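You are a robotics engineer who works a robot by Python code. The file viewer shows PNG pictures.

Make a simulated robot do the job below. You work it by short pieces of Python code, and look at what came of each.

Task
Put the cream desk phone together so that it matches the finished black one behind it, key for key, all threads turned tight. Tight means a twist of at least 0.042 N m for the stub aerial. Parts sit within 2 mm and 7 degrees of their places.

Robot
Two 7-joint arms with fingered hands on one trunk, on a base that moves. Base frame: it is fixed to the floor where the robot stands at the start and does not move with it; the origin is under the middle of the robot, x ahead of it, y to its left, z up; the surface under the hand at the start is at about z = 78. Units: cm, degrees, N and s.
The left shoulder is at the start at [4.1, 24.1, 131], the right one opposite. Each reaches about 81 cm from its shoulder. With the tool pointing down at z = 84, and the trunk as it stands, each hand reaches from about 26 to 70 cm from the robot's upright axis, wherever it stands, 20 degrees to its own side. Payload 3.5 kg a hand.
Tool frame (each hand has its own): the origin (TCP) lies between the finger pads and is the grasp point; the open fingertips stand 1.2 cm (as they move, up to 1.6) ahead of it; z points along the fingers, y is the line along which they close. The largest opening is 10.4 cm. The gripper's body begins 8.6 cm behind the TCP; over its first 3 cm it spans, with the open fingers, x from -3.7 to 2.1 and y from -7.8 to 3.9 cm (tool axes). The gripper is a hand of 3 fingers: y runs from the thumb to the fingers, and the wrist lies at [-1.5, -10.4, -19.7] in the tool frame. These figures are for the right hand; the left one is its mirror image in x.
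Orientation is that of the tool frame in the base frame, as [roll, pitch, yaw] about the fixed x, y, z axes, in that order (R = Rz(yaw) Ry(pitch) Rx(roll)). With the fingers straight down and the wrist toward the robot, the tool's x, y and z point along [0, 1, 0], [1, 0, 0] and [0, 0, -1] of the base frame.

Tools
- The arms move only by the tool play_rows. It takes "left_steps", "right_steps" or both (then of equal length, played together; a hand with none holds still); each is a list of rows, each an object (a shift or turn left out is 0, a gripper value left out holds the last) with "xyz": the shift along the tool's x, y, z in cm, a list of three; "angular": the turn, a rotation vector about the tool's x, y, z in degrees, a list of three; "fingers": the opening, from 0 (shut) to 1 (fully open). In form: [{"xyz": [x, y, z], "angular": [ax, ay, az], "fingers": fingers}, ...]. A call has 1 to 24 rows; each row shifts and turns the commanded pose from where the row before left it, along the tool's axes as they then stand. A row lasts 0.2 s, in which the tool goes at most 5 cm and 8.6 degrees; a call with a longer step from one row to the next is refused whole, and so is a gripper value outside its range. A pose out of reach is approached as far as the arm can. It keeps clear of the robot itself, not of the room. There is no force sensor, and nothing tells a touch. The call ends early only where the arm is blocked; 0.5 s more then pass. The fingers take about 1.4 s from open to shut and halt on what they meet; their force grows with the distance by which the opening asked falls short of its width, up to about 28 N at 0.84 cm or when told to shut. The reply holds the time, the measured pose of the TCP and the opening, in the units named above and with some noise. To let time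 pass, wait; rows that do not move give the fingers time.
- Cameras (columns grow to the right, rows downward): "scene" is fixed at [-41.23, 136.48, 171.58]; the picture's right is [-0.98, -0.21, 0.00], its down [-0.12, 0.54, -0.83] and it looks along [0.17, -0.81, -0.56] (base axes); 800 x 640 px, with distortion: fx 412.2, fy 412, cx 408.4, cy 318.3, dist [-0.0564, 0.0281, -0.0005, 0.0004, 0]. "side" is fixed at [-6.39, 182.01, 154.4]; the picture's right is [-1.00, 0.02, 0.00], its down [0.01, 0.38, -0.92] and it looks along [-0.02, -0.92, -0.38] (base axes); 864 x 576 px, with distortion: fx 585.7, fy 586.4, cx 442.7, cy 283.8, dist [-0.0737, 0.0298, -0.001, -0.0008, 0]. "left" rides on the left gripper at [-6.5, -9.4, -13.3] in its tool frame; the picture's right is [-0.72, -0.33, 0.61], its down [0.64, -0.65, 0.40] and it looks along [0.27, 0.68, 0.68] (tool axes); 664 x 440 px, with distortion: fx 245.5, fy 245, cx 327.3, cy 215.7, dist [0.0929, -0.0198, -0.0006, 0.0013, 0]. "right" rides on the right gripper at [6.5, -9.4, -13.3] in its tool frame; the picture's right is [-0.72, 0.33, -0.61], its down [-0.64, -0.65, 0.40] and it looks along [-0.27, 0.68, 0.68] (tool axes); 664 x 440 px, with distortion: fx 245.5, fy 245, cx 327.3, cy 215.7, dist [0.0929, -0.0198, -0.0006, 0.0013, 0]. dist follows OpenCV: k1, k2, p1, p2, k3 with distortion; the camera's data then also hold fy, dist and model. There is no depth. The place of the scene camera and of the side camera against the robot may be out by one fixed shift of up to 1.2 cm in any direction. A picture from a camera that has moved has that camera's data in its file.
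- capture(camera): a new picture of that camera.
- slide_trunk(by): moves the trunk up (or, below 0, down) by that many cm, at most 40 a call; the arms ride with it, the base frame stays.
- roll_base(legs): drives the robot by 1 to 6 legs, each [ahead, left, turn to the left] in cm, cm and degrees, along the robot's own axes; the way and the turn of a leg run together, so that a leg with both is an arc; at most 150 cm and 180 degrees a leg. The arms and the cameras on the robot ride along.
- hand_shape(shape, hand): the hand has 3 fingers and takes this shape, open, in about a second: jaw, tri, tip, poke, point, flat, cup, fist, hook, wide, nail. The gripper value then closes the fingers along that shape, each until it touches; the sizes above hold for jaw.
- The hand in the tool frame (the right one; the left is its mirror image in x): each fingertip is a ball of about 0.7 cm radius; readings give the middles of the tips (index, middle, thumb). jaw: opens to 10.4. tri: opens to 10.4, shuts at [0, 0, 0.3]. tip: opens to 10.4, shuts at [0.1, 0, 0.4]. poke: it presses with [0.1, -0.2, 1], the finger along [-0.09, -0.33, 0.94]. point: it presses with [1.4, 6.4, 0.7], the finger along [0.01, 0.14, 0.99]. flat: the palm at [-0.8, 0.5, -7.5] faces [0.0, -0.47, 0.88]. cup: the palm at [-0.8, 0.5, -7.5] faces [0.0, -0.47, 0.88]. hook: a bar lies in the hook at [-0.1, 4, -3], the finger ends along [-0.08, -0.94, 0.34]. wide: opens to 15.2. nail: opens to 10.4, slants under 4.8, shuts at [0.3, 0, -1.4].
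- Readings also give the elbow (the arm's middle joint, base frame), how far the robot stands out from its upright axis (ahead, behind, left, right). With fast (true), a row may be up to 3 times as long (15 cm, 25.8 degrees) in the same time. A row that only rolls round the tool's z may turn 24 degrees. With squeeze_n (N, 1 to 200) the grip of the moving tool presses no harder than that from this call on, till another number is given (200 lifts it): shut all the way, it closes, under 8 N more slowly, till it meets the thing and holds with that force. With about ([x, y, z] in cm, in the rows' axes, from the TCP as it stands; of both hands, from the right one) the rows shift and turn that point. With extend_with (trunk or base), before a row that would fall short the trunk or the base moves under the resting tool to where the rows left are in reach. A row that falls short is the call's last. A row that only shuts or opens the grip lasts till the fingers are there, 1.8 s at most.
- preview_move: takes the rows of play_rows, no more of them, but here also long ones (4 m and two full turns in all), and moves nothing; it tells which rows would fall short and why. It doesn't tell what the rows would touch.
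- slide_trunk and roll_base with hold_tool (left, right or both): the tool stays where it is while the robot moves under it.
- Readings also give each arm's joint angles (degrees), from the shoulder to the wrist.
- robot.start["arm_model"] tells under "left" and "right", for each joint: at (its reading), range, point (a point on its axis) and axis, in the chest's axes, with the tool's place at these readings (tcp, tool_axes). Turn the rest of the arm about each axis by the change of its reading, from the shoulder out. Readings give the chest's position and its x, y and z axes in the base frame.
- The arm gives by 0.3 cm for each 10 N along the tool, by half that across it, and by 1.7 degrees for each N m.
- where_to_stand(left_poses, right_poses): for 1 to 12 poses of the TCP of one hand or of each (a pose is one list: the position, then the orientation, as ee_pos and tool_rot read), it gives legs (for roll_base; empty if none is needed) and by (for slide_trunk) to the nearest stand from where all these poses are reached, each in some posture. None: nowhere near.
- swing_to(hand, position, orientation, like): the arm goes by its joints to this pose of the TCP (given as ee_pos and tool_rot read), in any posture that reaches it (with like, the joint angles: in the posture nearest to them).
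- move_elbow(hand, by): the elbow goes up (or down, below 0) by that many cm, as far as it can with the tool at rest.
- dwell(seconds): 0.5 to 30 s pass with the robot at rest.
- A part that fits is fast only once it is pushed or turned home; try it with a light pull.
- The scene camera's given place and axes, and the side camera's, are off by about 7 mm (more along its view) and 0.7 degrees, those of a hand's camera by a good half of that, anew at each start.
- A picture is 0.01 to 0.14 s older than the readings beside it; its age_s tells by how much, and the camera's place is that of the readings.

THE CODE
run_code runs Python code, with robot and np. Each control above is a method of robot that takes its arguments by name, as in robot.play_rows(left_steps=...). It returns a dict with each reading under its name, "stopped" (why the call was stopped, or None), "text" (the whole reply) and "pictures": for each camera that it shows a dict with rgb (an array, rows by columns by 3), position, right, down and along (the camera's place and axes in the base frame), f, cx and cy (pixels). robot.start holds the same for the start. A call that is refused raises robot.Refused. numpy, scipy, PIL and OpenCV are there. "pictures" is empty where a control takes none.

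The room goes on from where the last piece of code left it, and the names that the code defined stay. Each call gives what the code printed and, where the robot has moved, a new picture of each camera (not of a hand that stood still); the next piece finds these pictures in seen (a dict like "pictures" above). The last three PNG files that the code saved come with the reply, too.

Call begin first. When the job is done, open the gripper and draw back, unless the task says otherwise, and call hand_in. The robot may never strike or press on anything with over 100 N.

Request:
begin()

```text
The code runs in /workdir/runs/start0.
t: 0.0
left_ee_pos: [32.85, 35.7, 102.77]
left_tool_rot: [-180.0, 0.0, 90.0]
left_finger_gap: 10.35
left_shape: jaw
left_fingertips: [[-0.6, 5.82, 0.31], [1.13, 5.87, 0.34], [0.06, -5.95, 0.18]]
left_joint angles: [-16.6, 39.9, 23.9, 142.9, 41.3, -87.5, 18.9]
left_elbow: [-1.14, 44.48, 109.27]
right_ee_pos: [51.26, 4.87, 111.81]
right_tool_rot: [180.0, 0.0, 90.0]
right_finger_gap: 10.35
right_shape: jaw
right_fingertips: [[0.62, 5.81, 0.32], [-1.09, 5.91, 0.45], [-0.02, -5.84, 0.15]]
right_joint angles: [92.3, 5.1, -87.9, 87.6, 52.2, -87.1, 82.8]
right_elbow: [34.41, -24.09, 130.66]
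trunk travel left (down, up): [-40.5, 34.9]
robot x, y, heading: [-0.11, -0.23, -0.0]
stands out: [58.9, 24.0, 51.7, 30.4]
chest position: [2.08, 0.07, 131.02]
chest axes: [[0.9983, 0.0, -0.0588], [0.0, 1.0, 0.0], [0.0588, 0.0, 0.9983]]
at 0 s; pictures: scene, right, left, side
```

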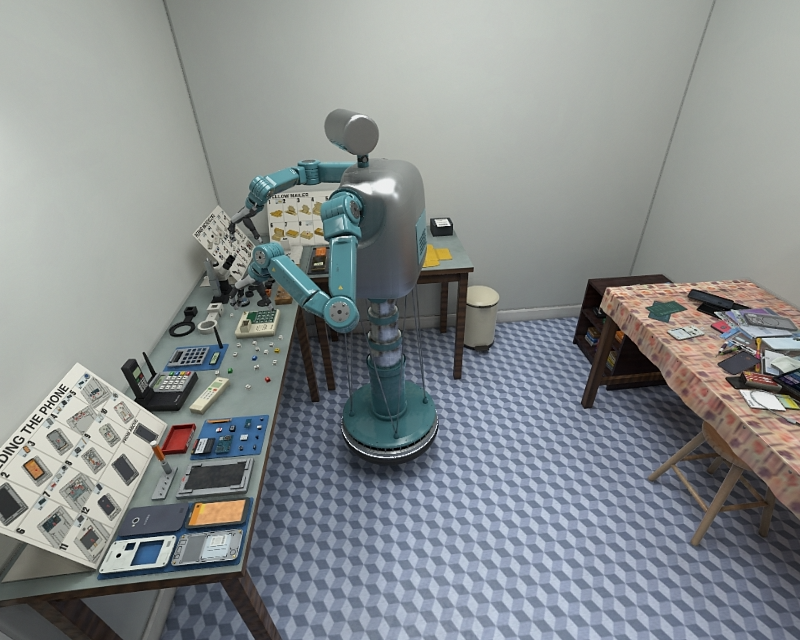

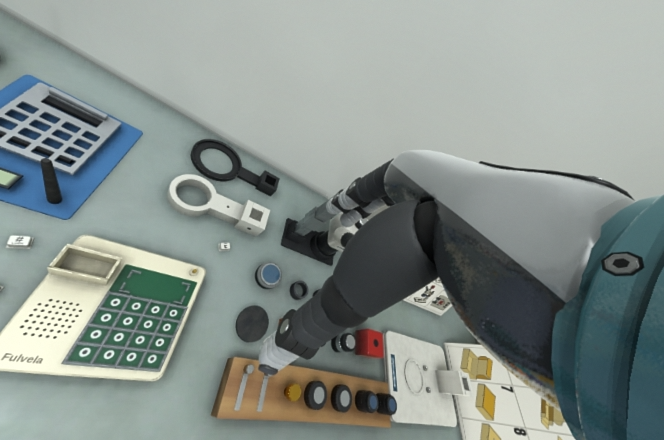

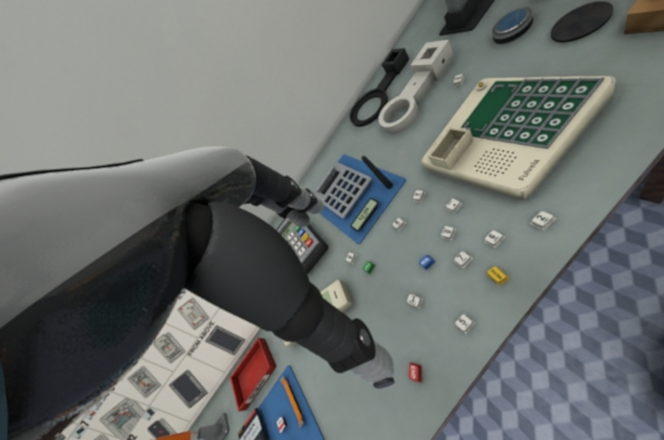

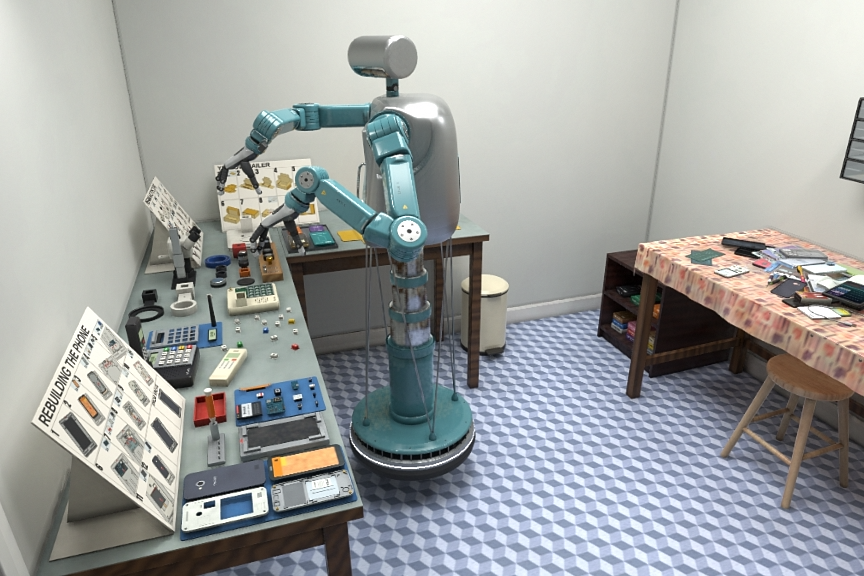

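```python
import pprint, cv2
from PIL import Image
s=robot.start
print(s.keys())
for k,v in s.items():
    if k not in('pictures',): print(k, v if k!='text' else '')
for k,p in s['pictures'].items():
    print(k,{a:(b if a!='rgb' else b.shape) for a,b in p.items()})
def save(a,name,scale=1,box=None):
    a=np.asarray(a)
    if box: a=a[box[1]:box[3],box[0]:box[2]]
    if scale!=1: a=cv2.resize(a,None,fx=scale,fy=scale,interpolation=cv2.INTER_CUBIC)
    Image.fromarray(a).save(name)
save(s['pictures']['scene']['rgb'],'a.png',5,(100,270,320,450))
save(s['pictures']['side']['rgb'],'b.png',5,(110,250,330,410))
save(s['pictures']['left']['rgb'],'c.png',3,(270,30,640,400))
```

```text
dict_keys(['stopped', 'text', 't', 'left_ee_pos', 'left_tool_rot', 'left_finger_gap', 'left_shape', 'left_fingertips', 'left_joint angles', 'left_elbow', 'right_ee_pos', 'right_tool_rot', 'right_finger_gap', 'right_shape', 'right_fingertips', 'right_joint angles', 'right_elbow', 'trunk travel left (down, up)', 'robot x, y, heading', 'stands out', 'chest position', 'chest axes', 'pictures', 'arm_model'])
stopped None
text 
t 0.0
left_ee_pos [32.85, 35.7, 102.77]
left_tool_rot [-180.0, 0.0, 90.0]
left_finger_gap 10.35
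left_shape jaw
left_fingertips [[-0.6, 5.82, 0.31], [1.13, 5.87, 0.34], [0.06, -5.95, 0.18]]
left_joint angles [-16.6, 39.9, 23.9, 142.9, 41.3, -87.5, 18.9]
left_elbow [-1.14, 44.48, 109.27]
right_ee_pos [51.26, 4.87, 111.81]
right_tool_rot [180.0, 0.0, 90.0]
right_finger_gap 10.35
right_shape jaw
right_fingertips [[0.62, 5.81, 0.32], [-1.09, 5.91, 0.45], [-0.02, -5.84, 0.15]]
right_joint angles [92.3, 5.1, -87.9, 87.6, 52.2, -87.1, 82.8]
right_elbow [34.41, -24.09, 130.66]
trunk travel left (down, up) [-40.5, 34.9]
robot x, y, heading [-0.11, -0.23, -0.0]
stands out [58.9, 24.0, 51.7, 30.4]
chest position [2.08, 0.07, 131.02]
chest axes [[0.9983, 0.0, -0.0588], [0.0, 1.0, 0.0], [0.0588, 0.0, 0.9983]]
arm_model {'left': {'at': [-16.61, 39.87, 23.94, 142.91, 41.31, -87.53, 18.89], 'range': [[-66.0, 170.0], [-23.0, 147.0], [-147.0, 147.0], [2.0, 144.0], [-164.0, 164.0], [-115.0, 115.0], [-172.0, 172.0]], 'point': [[2.0, 17.35, 0.0], [2.0, 24.05, 0.0], [0.01, 29.85, -6.65], [-1.89, 44.28, -22.22], [6.57, 43.22, -18.36], [20.74, 37.1, -7.39], [24.3, 37.1, -11.58]], 'axis': [[0.0, -1.0, 0.0], [0.9583, 0.0, -0.2859], [0.2194, -0.641, 0.7355], [0.2213, -0.7015, -0.6774], [-0.7481, 0.3235, -0.5794], [-0.2467, -0.9461, -0.2097], [-0.6477, 0.0001, 0.7619]], 'slides': [False, False, False, False, False, False, False], 'tcp': [32.32, 35.59, -26.46], 'tool_axes': [[0.0, 1.0, -0.0001], [0.9983, 0.0, 0.0588], [0.0588, -0.0001, -0.9983]]}, 'right': {'at': [92.34, 5.06, -87.87, 87.6, 52.21, -87.12, 82.81], 'range': [[-66.0, 170.0], [-23.0, 147.0], [-147.0, 147.0], [2.0, 144.0], [-164.0, 164.0], [-115.0, 115.0], [-172.0, 172.0]], 'point': [[2.0, -17.35, 0.0], [2.0, -24.05, 0.0], [11.01, -24.85, 0.37], [32.27, -23.85, 1.34], [36.26, -15.4, 1.83], [38.68, 3.36, 2.63], [42.24, 3.35, -1.56]],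 'axis': [[0.0, -1.0, 0.0], [0.0408, 0.0, -0.9992], [0.9953, -0.0883, 0.0406], [-0.044, -0.037, 0.9983], [0.1282, 0.9908, 0.0423], [0.756, -0.1253, 0.6425], [0.6476, -0.0005, -0.762]], 'slides': [False, False, False, False, False, False, False], 'tcp': [50.27, 4.86, -16.45], 'tool_axes': [[0.0005, 1.0, -0.0002], [0.9983, -0.0004, 0.0586], [0.0586, -0.0003, -0.9983]]}}
scene {'position': array([-41.23, 136.48, 171.58]), 'right': array([-0.9777, -0.2098,  0.    ]), 'down': array([-0.1165,  0.5429, -0.8317]), 'along': array([ 0.1745, -0.8132, -0.5552]), 'f': 412.2, 'cx': 408.4, 'cy': 318.3, 'fy': 412.0, 'dist': array([-0.0564,  0.0281, -0.0005,  0.0004,  0.    ]), 'model': 'radial', 'age_s': 0.071, 'rgb': (640, 800, 3)}
right {'position': array([ 41.91,  11.28, 124.96]), 'right': array([ 0.3265, -0.7197,  0.6127]), 'down': array([-0.6514, -0.641 , -0.4059]), 'along': array([ 0.6849, -0.2666, -0.6781]), 'f': 245.5, 'cx': 327.3, 'cy': 215.7, 'fy': 245.0, 'dist': array([ 0.0929, -0.0198, -0.0006,  0.0013,  0.    ]), 'model': 'radial', 'age_s': 0.088, 'rgb': (440, 664, 3)}
left {'position': array([ 23.34,  29.09, 115.97]), 'right': array([-0.3245, -0.7202, -0.6132]), 'down': array([-0.6527,  0.6397, -0.406 ]), 'along': array([ 0.6846,  0.2685, -0.6777]), 'f': 245.5, 'cx': 327.3, 'cy': 215.7, 'fy': 245.0, 'dist': array([ 0.0929, -0.0198, -0.0006,  0.0013,  0.    ]), 'model': 'radial', 'age_s': 0.092, 'rgb': (440, 664, 3)}
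side {'position': array([ -6.39, 182.01, 154.4 ]), 'right': array([-0.9997,  0.0235,  0.    ]), 'down': array([ 0.0089,  0.3806, -0.9247]), 'along': array([-0.0217, -0.9244, -0.3808]), 'f': 585.7, 'cx': 442.7, 'cy': 283.8, 'fy': 586.4, 'dist': array([-0.0737,  0.0298, -0.001 , -0.0008,  0.    ]), 'model': 'radial', 'age_s': 0.094, 'rgb': (576, 864, 3)}
at 0 s; pictures: a.png, b.png, c.png
```

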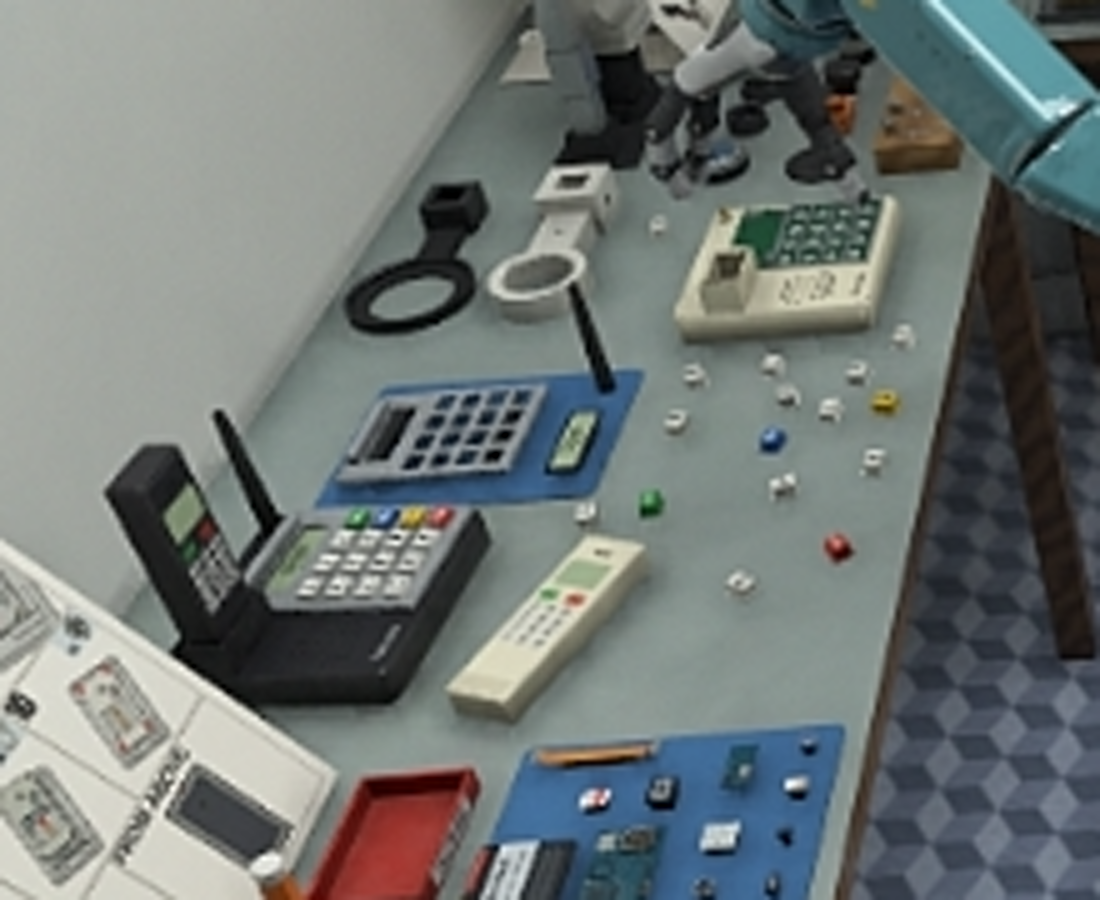

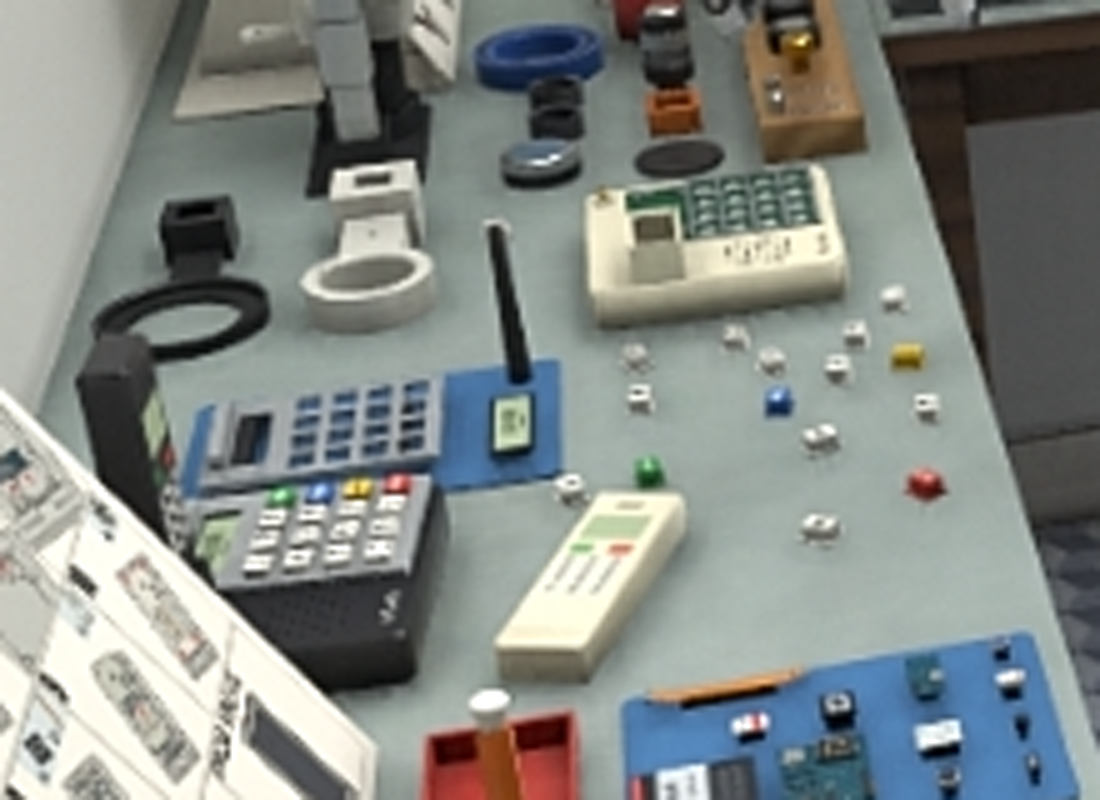

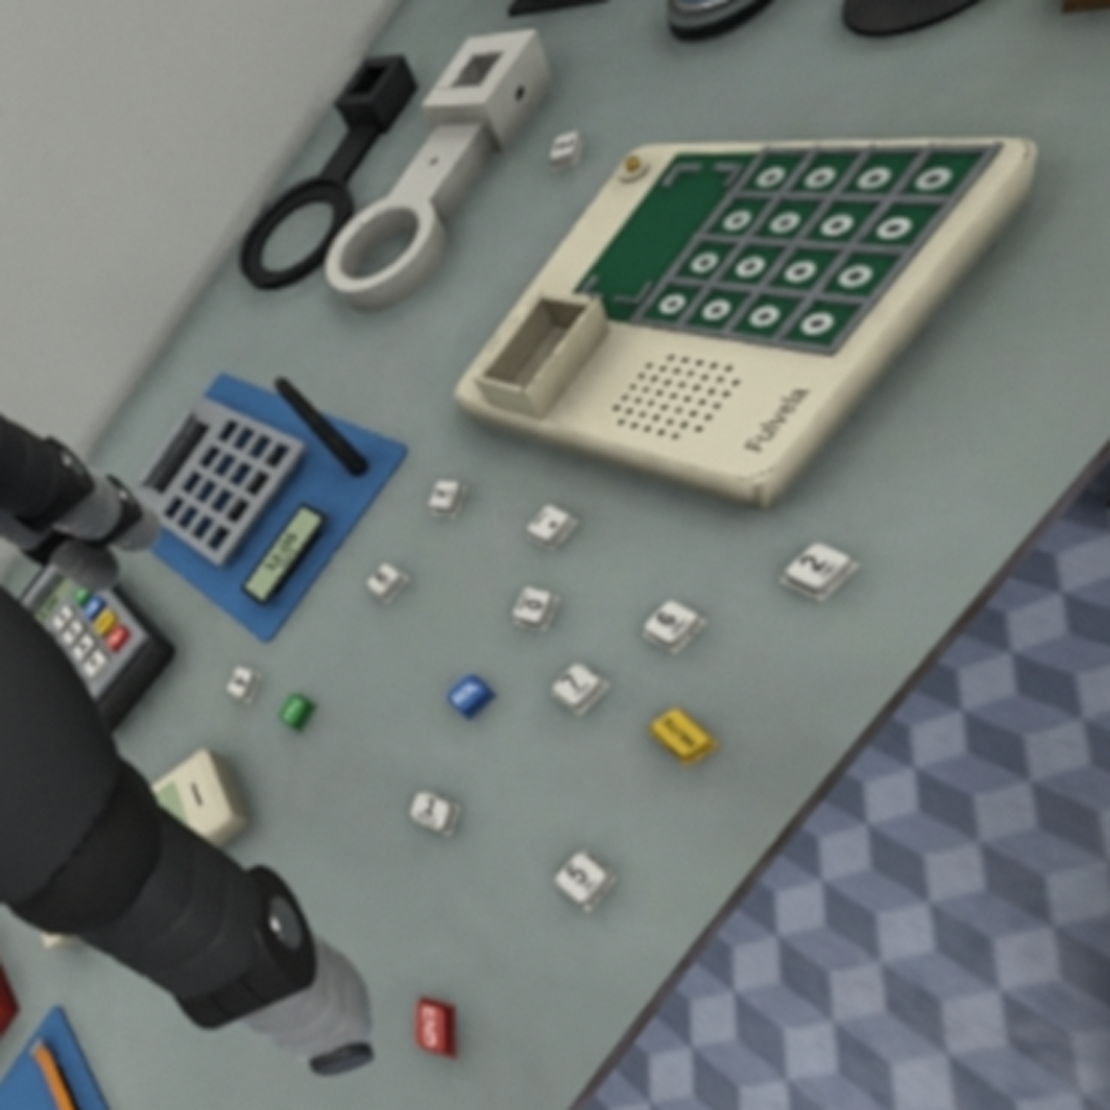

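```python
lib = r'''
import numpy as np, cv2, pickle, os
from PIL import Image
from scipy.spatial.transform import Rotation as Rot
def save(a,name,scale=1,box=None):
    a=np.asarray(a)
    if box: a=a[max(0,box[1]):box[3],max(0,box[0]):box[2]]
    if scale!=1: a=cv2.resize(a,None,fx=scale,fy=scale,interpolation=cv2.INTER_CUBIC)
    Image.fromarray(a).save(name)
def camR(p): return np.stack([p['right'],p['down'],p['along']],1)
def proj(p,X):
    X=np.asarray(X,float); sh=X.shape[:-1]
    c=(X.reshape(-1,3)-p['position'])@camR(p)
    z=np.maximum(c[:,2],1e-3)
    x=c[:,0]/z; y=c[:,1]/z
    k1,k2,p1,p2,k3=p['dist']; r2=x*x+y*y
    bad=(r2>3.2)|(c[:,2]<=0)
    d=1+k1*r2+k2*r2*r2+k3*r2**3
    xd=x*d+2*p1*x*y+p2*(r2+2*x*x); yd=y*d+p1*(r2+2*y*y)+2*p2*x*y
    uv=np.stack([p['f']*xd+p['cx'],p['fy']*yd+p['cy']],1)
    uv[bad]=-1000
    return uv.reshape(sh+(2,))
def ray(p,uv):
    K=np.array([[p['f'],0,p['cx']],[0,p['fy'],p['cy']],[0,0,1]])
    n=cv2.undistortPointsIter(np.array(uv,float).reshape(-1,1,2),K,np.array(p['dist'],float),None,None,(3,50,1e-9)).reshape(-1,2)
    d=np.c_[n,np.ones(len(n))]@camR(p).T
    d/=np.linalg.norm(d,axis=1,keepdims=True)
    return d[0] if np.ndim(uv)==1 else d
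def onz(p,uv,z):
    d=ray(p,uv); t=(z-p['position'][2])/d[...,2]
    return p['position']+d*np.asarray(t)[...,None]
def tri(obs):
    A=np.zeros((3,3));b=np.zeros(3)
    for p,uv in obs:
        d=ray(p,uv);M=np.eye(3)-np.outer(d,d);A+=M;b+=M@p['position']
    X=np.linalg.solve(A,b)
    return X,[np.round(proj(p,X)-uv,1) for p,uv in obs]
def top(p,x0,x1,y0,y1,z,s=20,grid=5):
    # picture: up=+x, left=+y
    xs=x1-(np.arange(int((x1-x0)*s))+.5)/s; ys=y1-(np.arange(int((y1-y0)*s))+.5)/s
    Y,X=np.meshgrid(ys,xs)
    uv=proj(p,np.stack([X,Y,np.full_like(X,z)],-1)).astype(np.float32)
    im=cv2.remap(p['rgb'],uv[...,0],uv[...,1],cv2.INTER_CUBIC)
    if grid:
        for x in np.arange(np.ceil(x0/grid)*grid,x1,grid):
            r=int((x1-x)*s); cv2.line(im,(0,r),(12,r),(255,0,0),1); cv2.putText(im,'%g'%x,(14,r+4),0,.45,(255,0,0),1)
            for y in np.arange(np.ceil(y0/grid)*grid,y1,grid):
                cv2.drawMarker(im,(int((y1-y)*s),r),(255,0,0),0,5,1)
        for y in np.arange(np.ceil(y0/grid)*grid,y1,grid):
            c=int((y1-y)*s); cv2.line(im,(c,0),(c,12),(255,0,0),1); cv2.putText(im,'%g'%y,(c-8,26),0,.45,(255,0,0),1)
    return im
'''
open('lib.py','w').write(lib); exec(lib)
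P0=s['pictures']
save(top(P0['left'],20,80,0,70,78.5,16),'a.png')
save(top(P0['right'],20,80,0,70,78.5,16),'b.png')
save(top(P0['side'],20,80,0,90,78.5,13),'c.png')
```

```text
at 0 s; pictures: a.png, b.png, c.png
```

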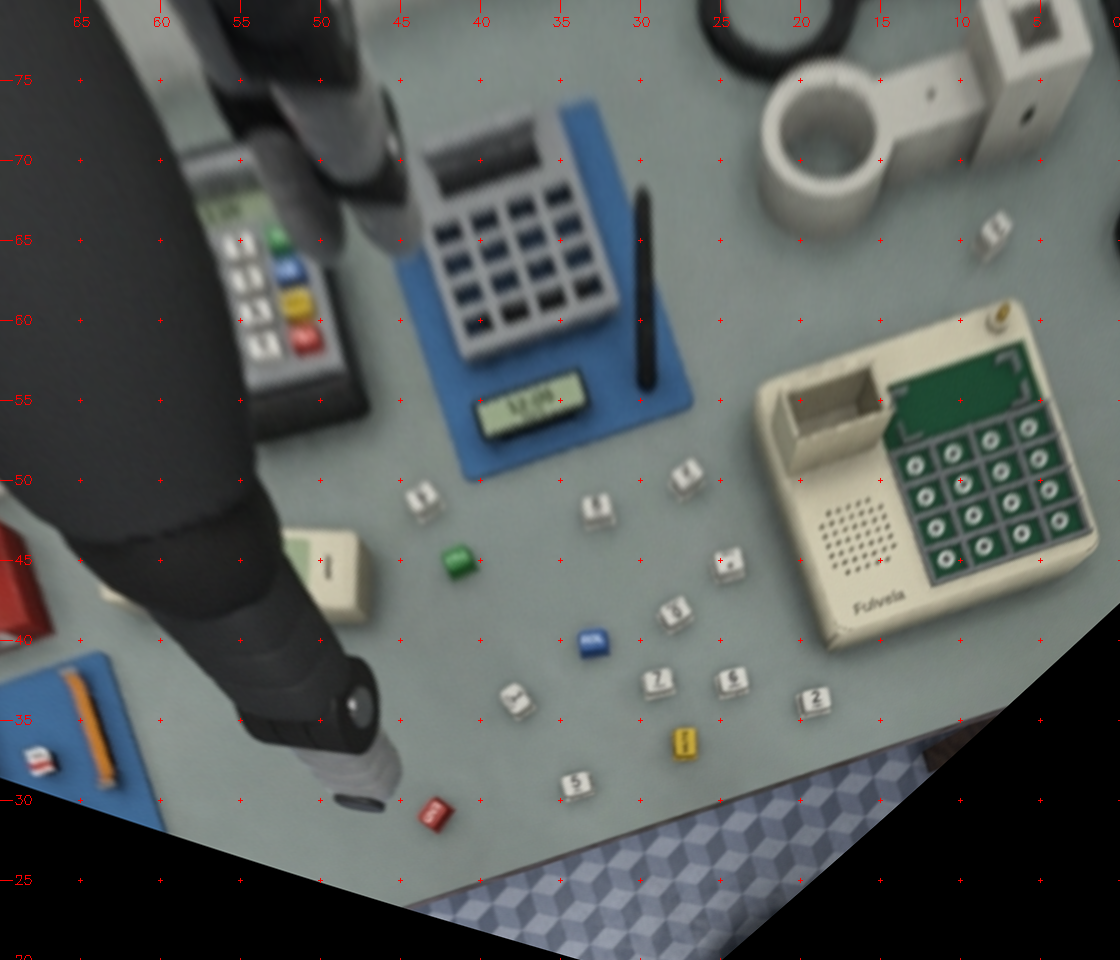

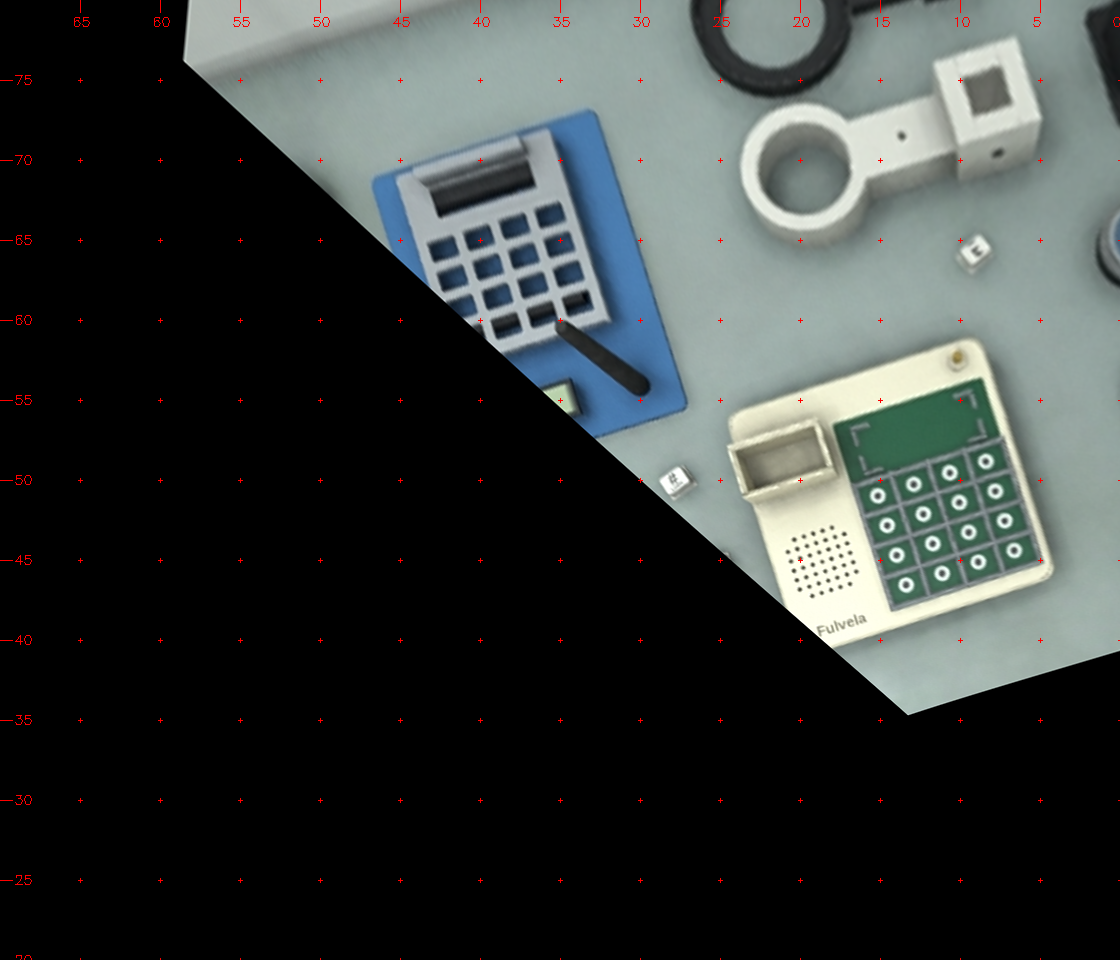

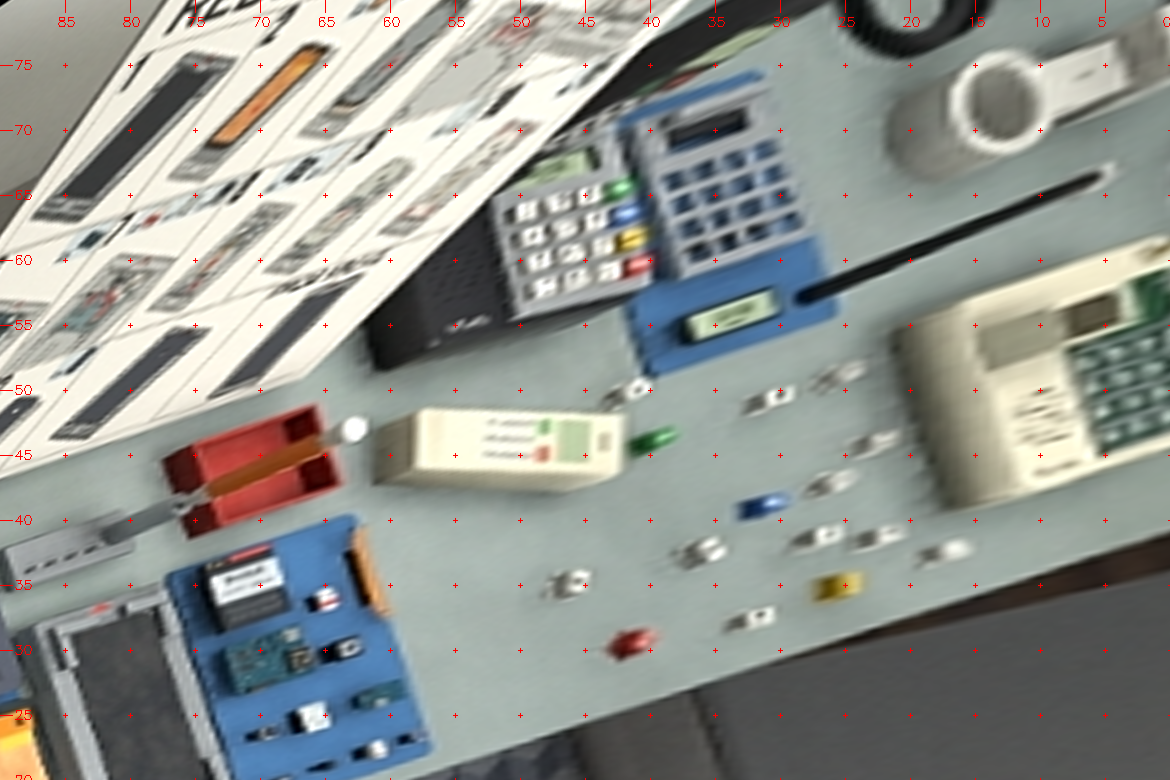

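```python
import time
lib2 = r'''
LAST={}
def Rof(rpy): return Rot.from_euler('xyz',rpy,degrees=True).as_matrix()
def rpyof(R): return Rot.from_matrix(R).as_euler('xyz',degrees=True)
def Rdown(phi=0): return Rof([180,0,90+phi])
def Rv(v): return Rot.from_rotvec(np.radians(v)).as_matrix()
def upd(r):
    for k,v in r.items():
        if k not in('pictures',): LAST[k]=v
    return r
def pose(h,r=None):
    r=r or LAST
    return np.array(r[h+'_ee_pos'],float),Rof(r[h+'_tool_rot'])
'''
open('lib2.py','w').write(lib2); exec(lib2)
upd(s)
t0=time.time()
for i in range(6):
    r=robot.capture(camera='left')
    print({k:v for k,v in r.items() if k in('t','left_ee_pos','left_tool_rot','left_finger_gap')}, {k:v for k,v in r['pictures']['left'].items() if k in ('position','right','along')})
print(r.keys(), r['text']); print(time.time()-t0)
print([m for m in dir(robot) if not m.startswith('_')])
```

```text
{} {'position': array([ 23.34,  29.09, 115.97]), 'right': array([-0.3245, -0.7202, -0.6132]), 'along': array([ 0.6846,  0.2685, -0.6777])}
{} {'position': array([ 23.34,  29.09, 115.97]), 'right': array([-0.3245, -0.7202, -0.6132]), 'along': array([ 0.6846,  0.2685, -0.6777])}
{} {'position': array([ 23.34,  29.09, 115.97]), 'right': array([-0.3245, -0.7202, -0.6132]), 'along': array([ 0.6846,  0.2685, -0.6777])}
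{} {'position': array([ 23.34,  29.09, 115.97]), 'right': array([-0.3245, -0.7202, -0.6132]), 'along': array([ 0.6846,  0.2685, -0.6777])}
{} {'position': array([ 23.34,  29.09, 115.97]), 'right': array([-0.3245, -0.7202, -0.6132]), 'along': array([ 0.6846,  0.2685, -0.6777])}
{} {'position': array([ 23.34,  29.09, 115.97]), 'right': array([-0.3245, -0.7202, -0.6132]), 'along': array([ 0.6846,  0.2685, -0.6777])}
dict_keys(['stopped', 'text', 'taken', 'pictures']) taken
10.002910614013672
['Refused', 'start']
at 0 s; pictures: none, as the robot has not moved
```

```python
lib3 = r'''
CMD={}
def initcmd():
    for h in('left','right'): CMD[h]=pose(h)
def mkrows(p0,R0,p1,R1,step=3.0,astep=7.0,n=None):
    rv=Rot.from_matrix(R0.T@R1).as_rotvec(); ang=np.degrees(np.linalg.norm(rv))
    if n is None: n=int(max(1,np.ceil(np.linalg.norm(p1-p0)/step-1e-6),np.ceil(ang/astep-1e-6)))
    rows=[];R=R0.copy();dR=Rot.from_rotvec(rv/n).as_matrix()
    for i in range(n):
        rows.append({'xyz':[float(v) for v in R.T@((p1-p0)/n)],'angular':[float(v) for v in np.degrees(rv/n)]}); R=R@dR
    return rows
def play(h,rows,**kw):
    for i in range(0,len(rows),24):
        r=upd(robot.play_rows(**{h+'_steps':rows[i:i+24]},**kw))
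        if r['stopped']:
            print('STOPPED',r['stopped']); break
    return r
def goto(h,p=None,R=None,f=None,step=3.0,astep=7.0,quiet=False,**kw):
    p0,R0=CMD[h]
    p=p0 if p is None else np.array(p,float); R=R0 if R is None else R
    rows=mkrows(p0,R0,p,R,step,astep)
    if f is not None:
        for w in rows: w['fingers']=float(f)
    r=play(h,rows,**kw)
    pm,Rm=pose(h)
    CMD[h]=(p.copy(),R.copy())
    e=pm-p; ea=np.degrees(Rot.from_matrix(Rm@R.T).as_rotvec())
    if r['stopped']: CMD[h]=(pm,Rm)
    if not quiet or r['stopped']: print(h,'at',pm,'err',np.round(e,2),np.round(ea,1),'gap',LAST[h+'_finger_gap'],'t',LAST['t'])
    return r
def prev(h,p,R):
    p0,R0=CMD[h]
    return robot.preview_move(**{h+'_steps':mkrows(p0,R0,np.array(p,float),R,n=8)})['text']
def grip(h,f,**kw):
    r=upd(robot.play_rows(**{h+'_steps':[{'fingers':float(f)}]},**kw))
    return r
PICS=[]
def cap(c):
    p=robot.capture(camera=c)['pictures'][c]
    p=dict(p); p['cam']=c; p['read']={k:v for k,v in LAST.items() if k!='text' and k!='arm_model'}; p['id']=len(PICS); p['cmd']={k:(v[0].copy(),v[1].copy()) for k,v in CMD.items()}
    PICS.append(p); return p
'''
open('lib3.py','w').write(lib3); exec(lib3)
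initcmd()
CMD['left']=(CMD['left'][0],Rdown(0)); CMD['right']=(CMD['right'][0],Rdown(0))
for c in('left','right'):
    p=dict(P0[c]);p['cam']=c;p['read']={k:v for k,v in s.items() if k not in('pictures','arm_model')};p['id']=len(PICS);PICS.append(p)
r=upd(robot.hand_shape(shape='nail',hand='left')); print(r['text'])
print(prev('left',[50,52,102],Rdown(17)))
r=goto('left',[50,52,102],Rdown(17),f=0.2)
print(r['text'])
p=cap('left')
save(top(p,45,75,35,70,81.5,30),'a.png')
```

```text
t: 0.9
left_ee_pos: [32.84, 35.7, 102.77]
left_tool_rot: [-180.0, 0.0, 90.0]
left_finger_gap: 9.84
left_shape: nail
left_fingertips: [[-0.1, 5.82, 0.36], [0.89, -0.27, -4.17], [0.06, -5.95, 0.18]]
left_joint angles: [-16.6, 39.9, 23.9, 142.9, 41.3, -87.5, 18.9]
left_elbow: [-1.14, 44.48, 109.27]
right_ee_pos: [51.26, 4.86, 111.81]
right_tool_rot: [180.0, 0.0, 90.0]
right_finger_gap: 10.35
right_shape: jaw
right_fingertips: [[0.62, 5.81, 0.32], [-1.09, 5.91, 0.45], [-0.02, -5.84, 0.15]]
right_joint angles: [92.3, 5.1, -87.9, 87.6, 52.2, -87.1, 82.8]
right_elbow: [34.41, -24.09, 130.66]
trunk travel left (down, up): [-40.5, 34.9]
robot x, y, heading: [-0.11, -0.23, -0.0]
stands out: [58.9, 24.0, 51.7, 30.4]
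chest position: [2.08, 0.07, 131.02]
chest axes: [[0.9983, 0.0, -0.0588], [0.0, 1.0, 0.0], [0.0588, 0.0, 0.9983]]
every row is in reach
left fingertips at the last pose, as now bent (base frame): [[55.6, 53.5, 101.7], [49.3, 52.6, 106.2], [44.3, 50.2, 101.8]]
left at [ 49.98  51.91 101.95] err [-0.02 -0.09 -0.05] [ 0.2  0.1 -0.2] gap 1.79 t 3.0
t: 3.0
left_ee_pos: [49.98, 51.91, 101.95]
left_tool_rot: [-180.0, -0.2, 106.8]
left_finger_gap: 1.79
left_shape: nail
left_fingertips: [[-0.45, 1.2, -1.6], [0.89, -0.47, -4.86], [-0.19, -1.52, -1.75]]
left_joint angles: [22.2, 47.4, 5.3, 90.0, 37.9, -76.6, 12.2]
left_elbow: [13.39, 46.4, 112.77]
right_ee_pos: [51.24, 4.87, 111.82]
right_tool_rot: [180.0, 0.0, 90.0]
right_finger_gap: 10.35
right_shape: jaw
right_fingertips: [[0.62, 5.81, 0.32], [-1.09, 5.91, 0.45], [-0.02, -5.84, 0.15]]
right_joint angles: [92.3, 5.1, -87.9, 87.6, 52.2, -87.1, 82.8]
right_elbow: [34.47, -23.89, 130.59]
left joints allow a turn about the tool's z of: [80.0, -120.0]
trunk travel left (down, up): [-40.5, 34.9]
robot x, y, heading: [-0.11, -0.23, -0.0]
stands out: [58.9, 24.0, 55.4, 30.4]
chest position: [2.06, 0.06, 131.02]
chest axes: [[0.9983, 0.0, -0.0586], [0.0, 1.0, 0.0], [0.0586, 0.0, 0.9983]]
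at 3 s; pictures: scene, left, side, a.png
```

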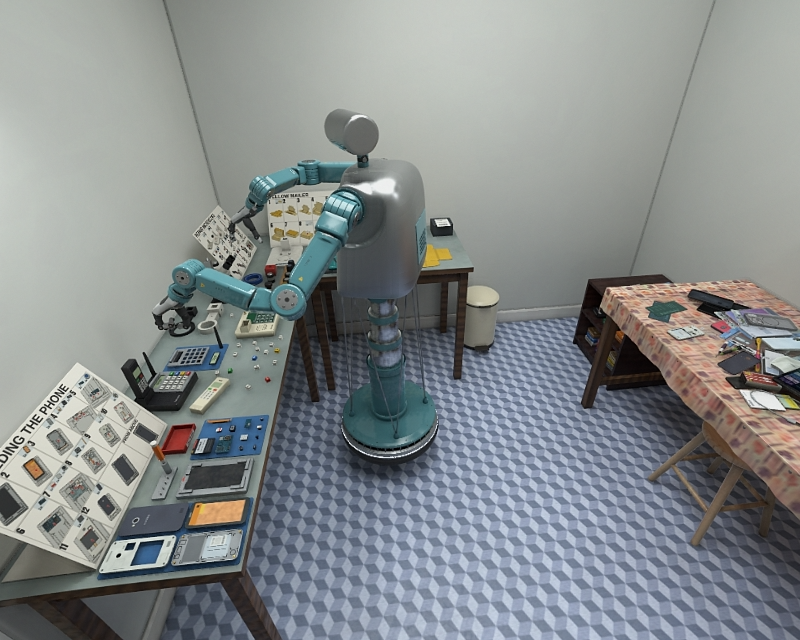

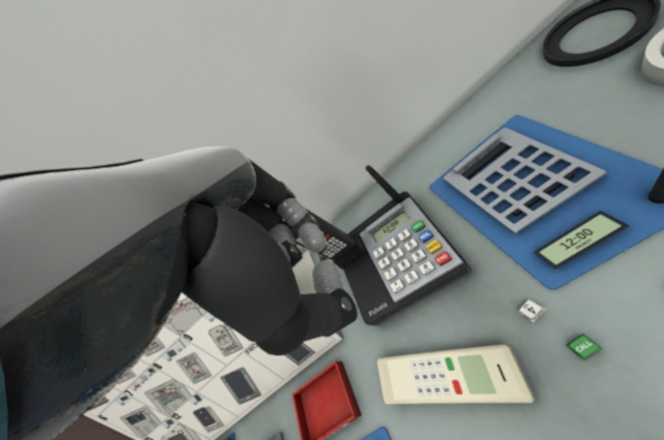

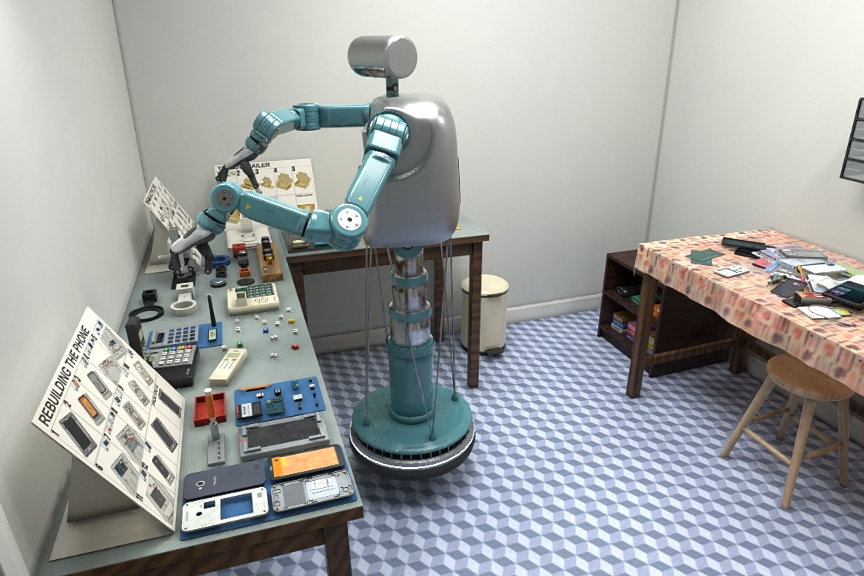

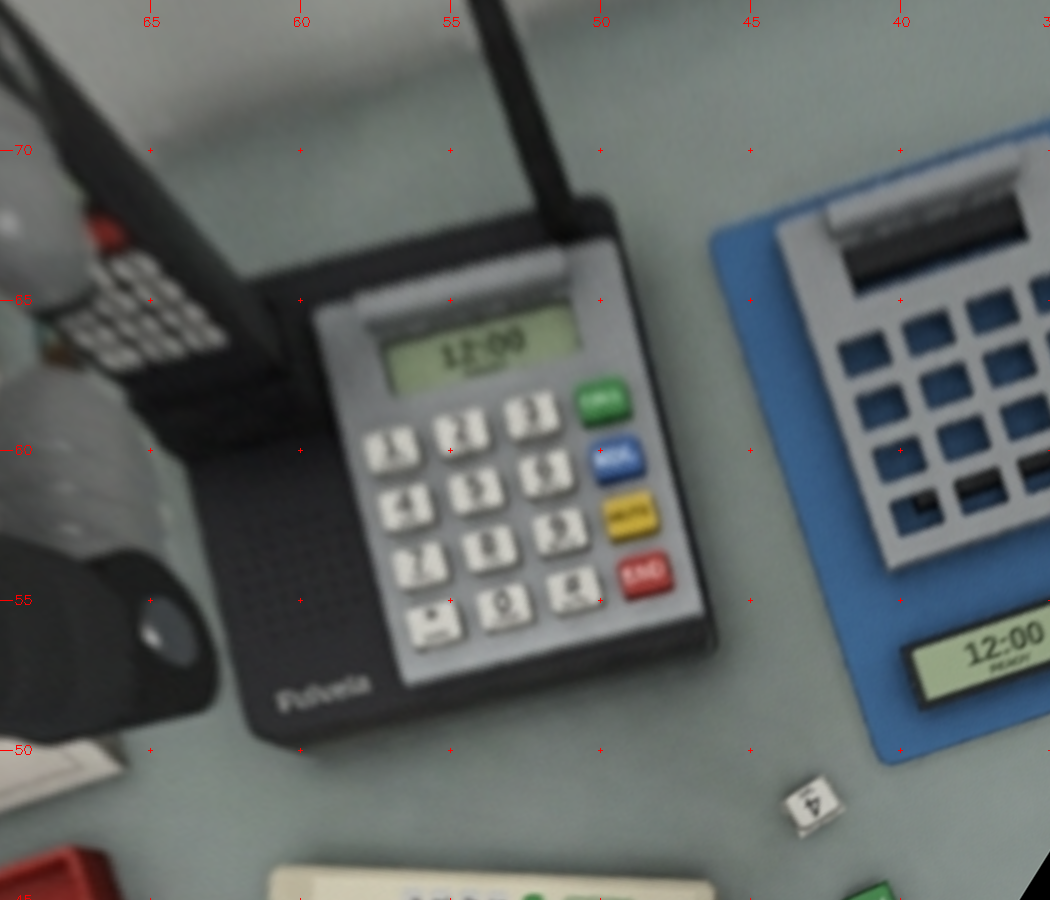

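```python
r=goto('left',[57,52,93],Rdown(17)); p=cap('left'); save(top(p,49,71,44,66,81.8,45),'a.png'); print(p['id'])
r=goto('left',[57,44,93],Rdown(17)); p=cap('left'); print(p['id']); save(p['rgb'],'b.png',2)
r=goto('left',[59,41,90],Rdown(17)); p=cap('left'); print(p['id']); save(p['rgb'],'c.png',2)
```

```text
left at [56.9  51.74 93.06] err [-0.1  -0.26  0.06] [ 0.1  0.  -0.3] gap 2.08 t 4.4
3
left at [56.98 43.84 92.99] err [-0.02 -0.16 -0.01] [ 0.4  0.  -0.2] gap 2.08 t 5.4
4
left at [58.93 40.96 90.06] err [-0.07 -0.04  0.06] [ 0.3  0.1 -0.2] gap 2.08 t 6.2
5
at 6 s; pictures: scene, left, side, a.png, b.png, c.png
```

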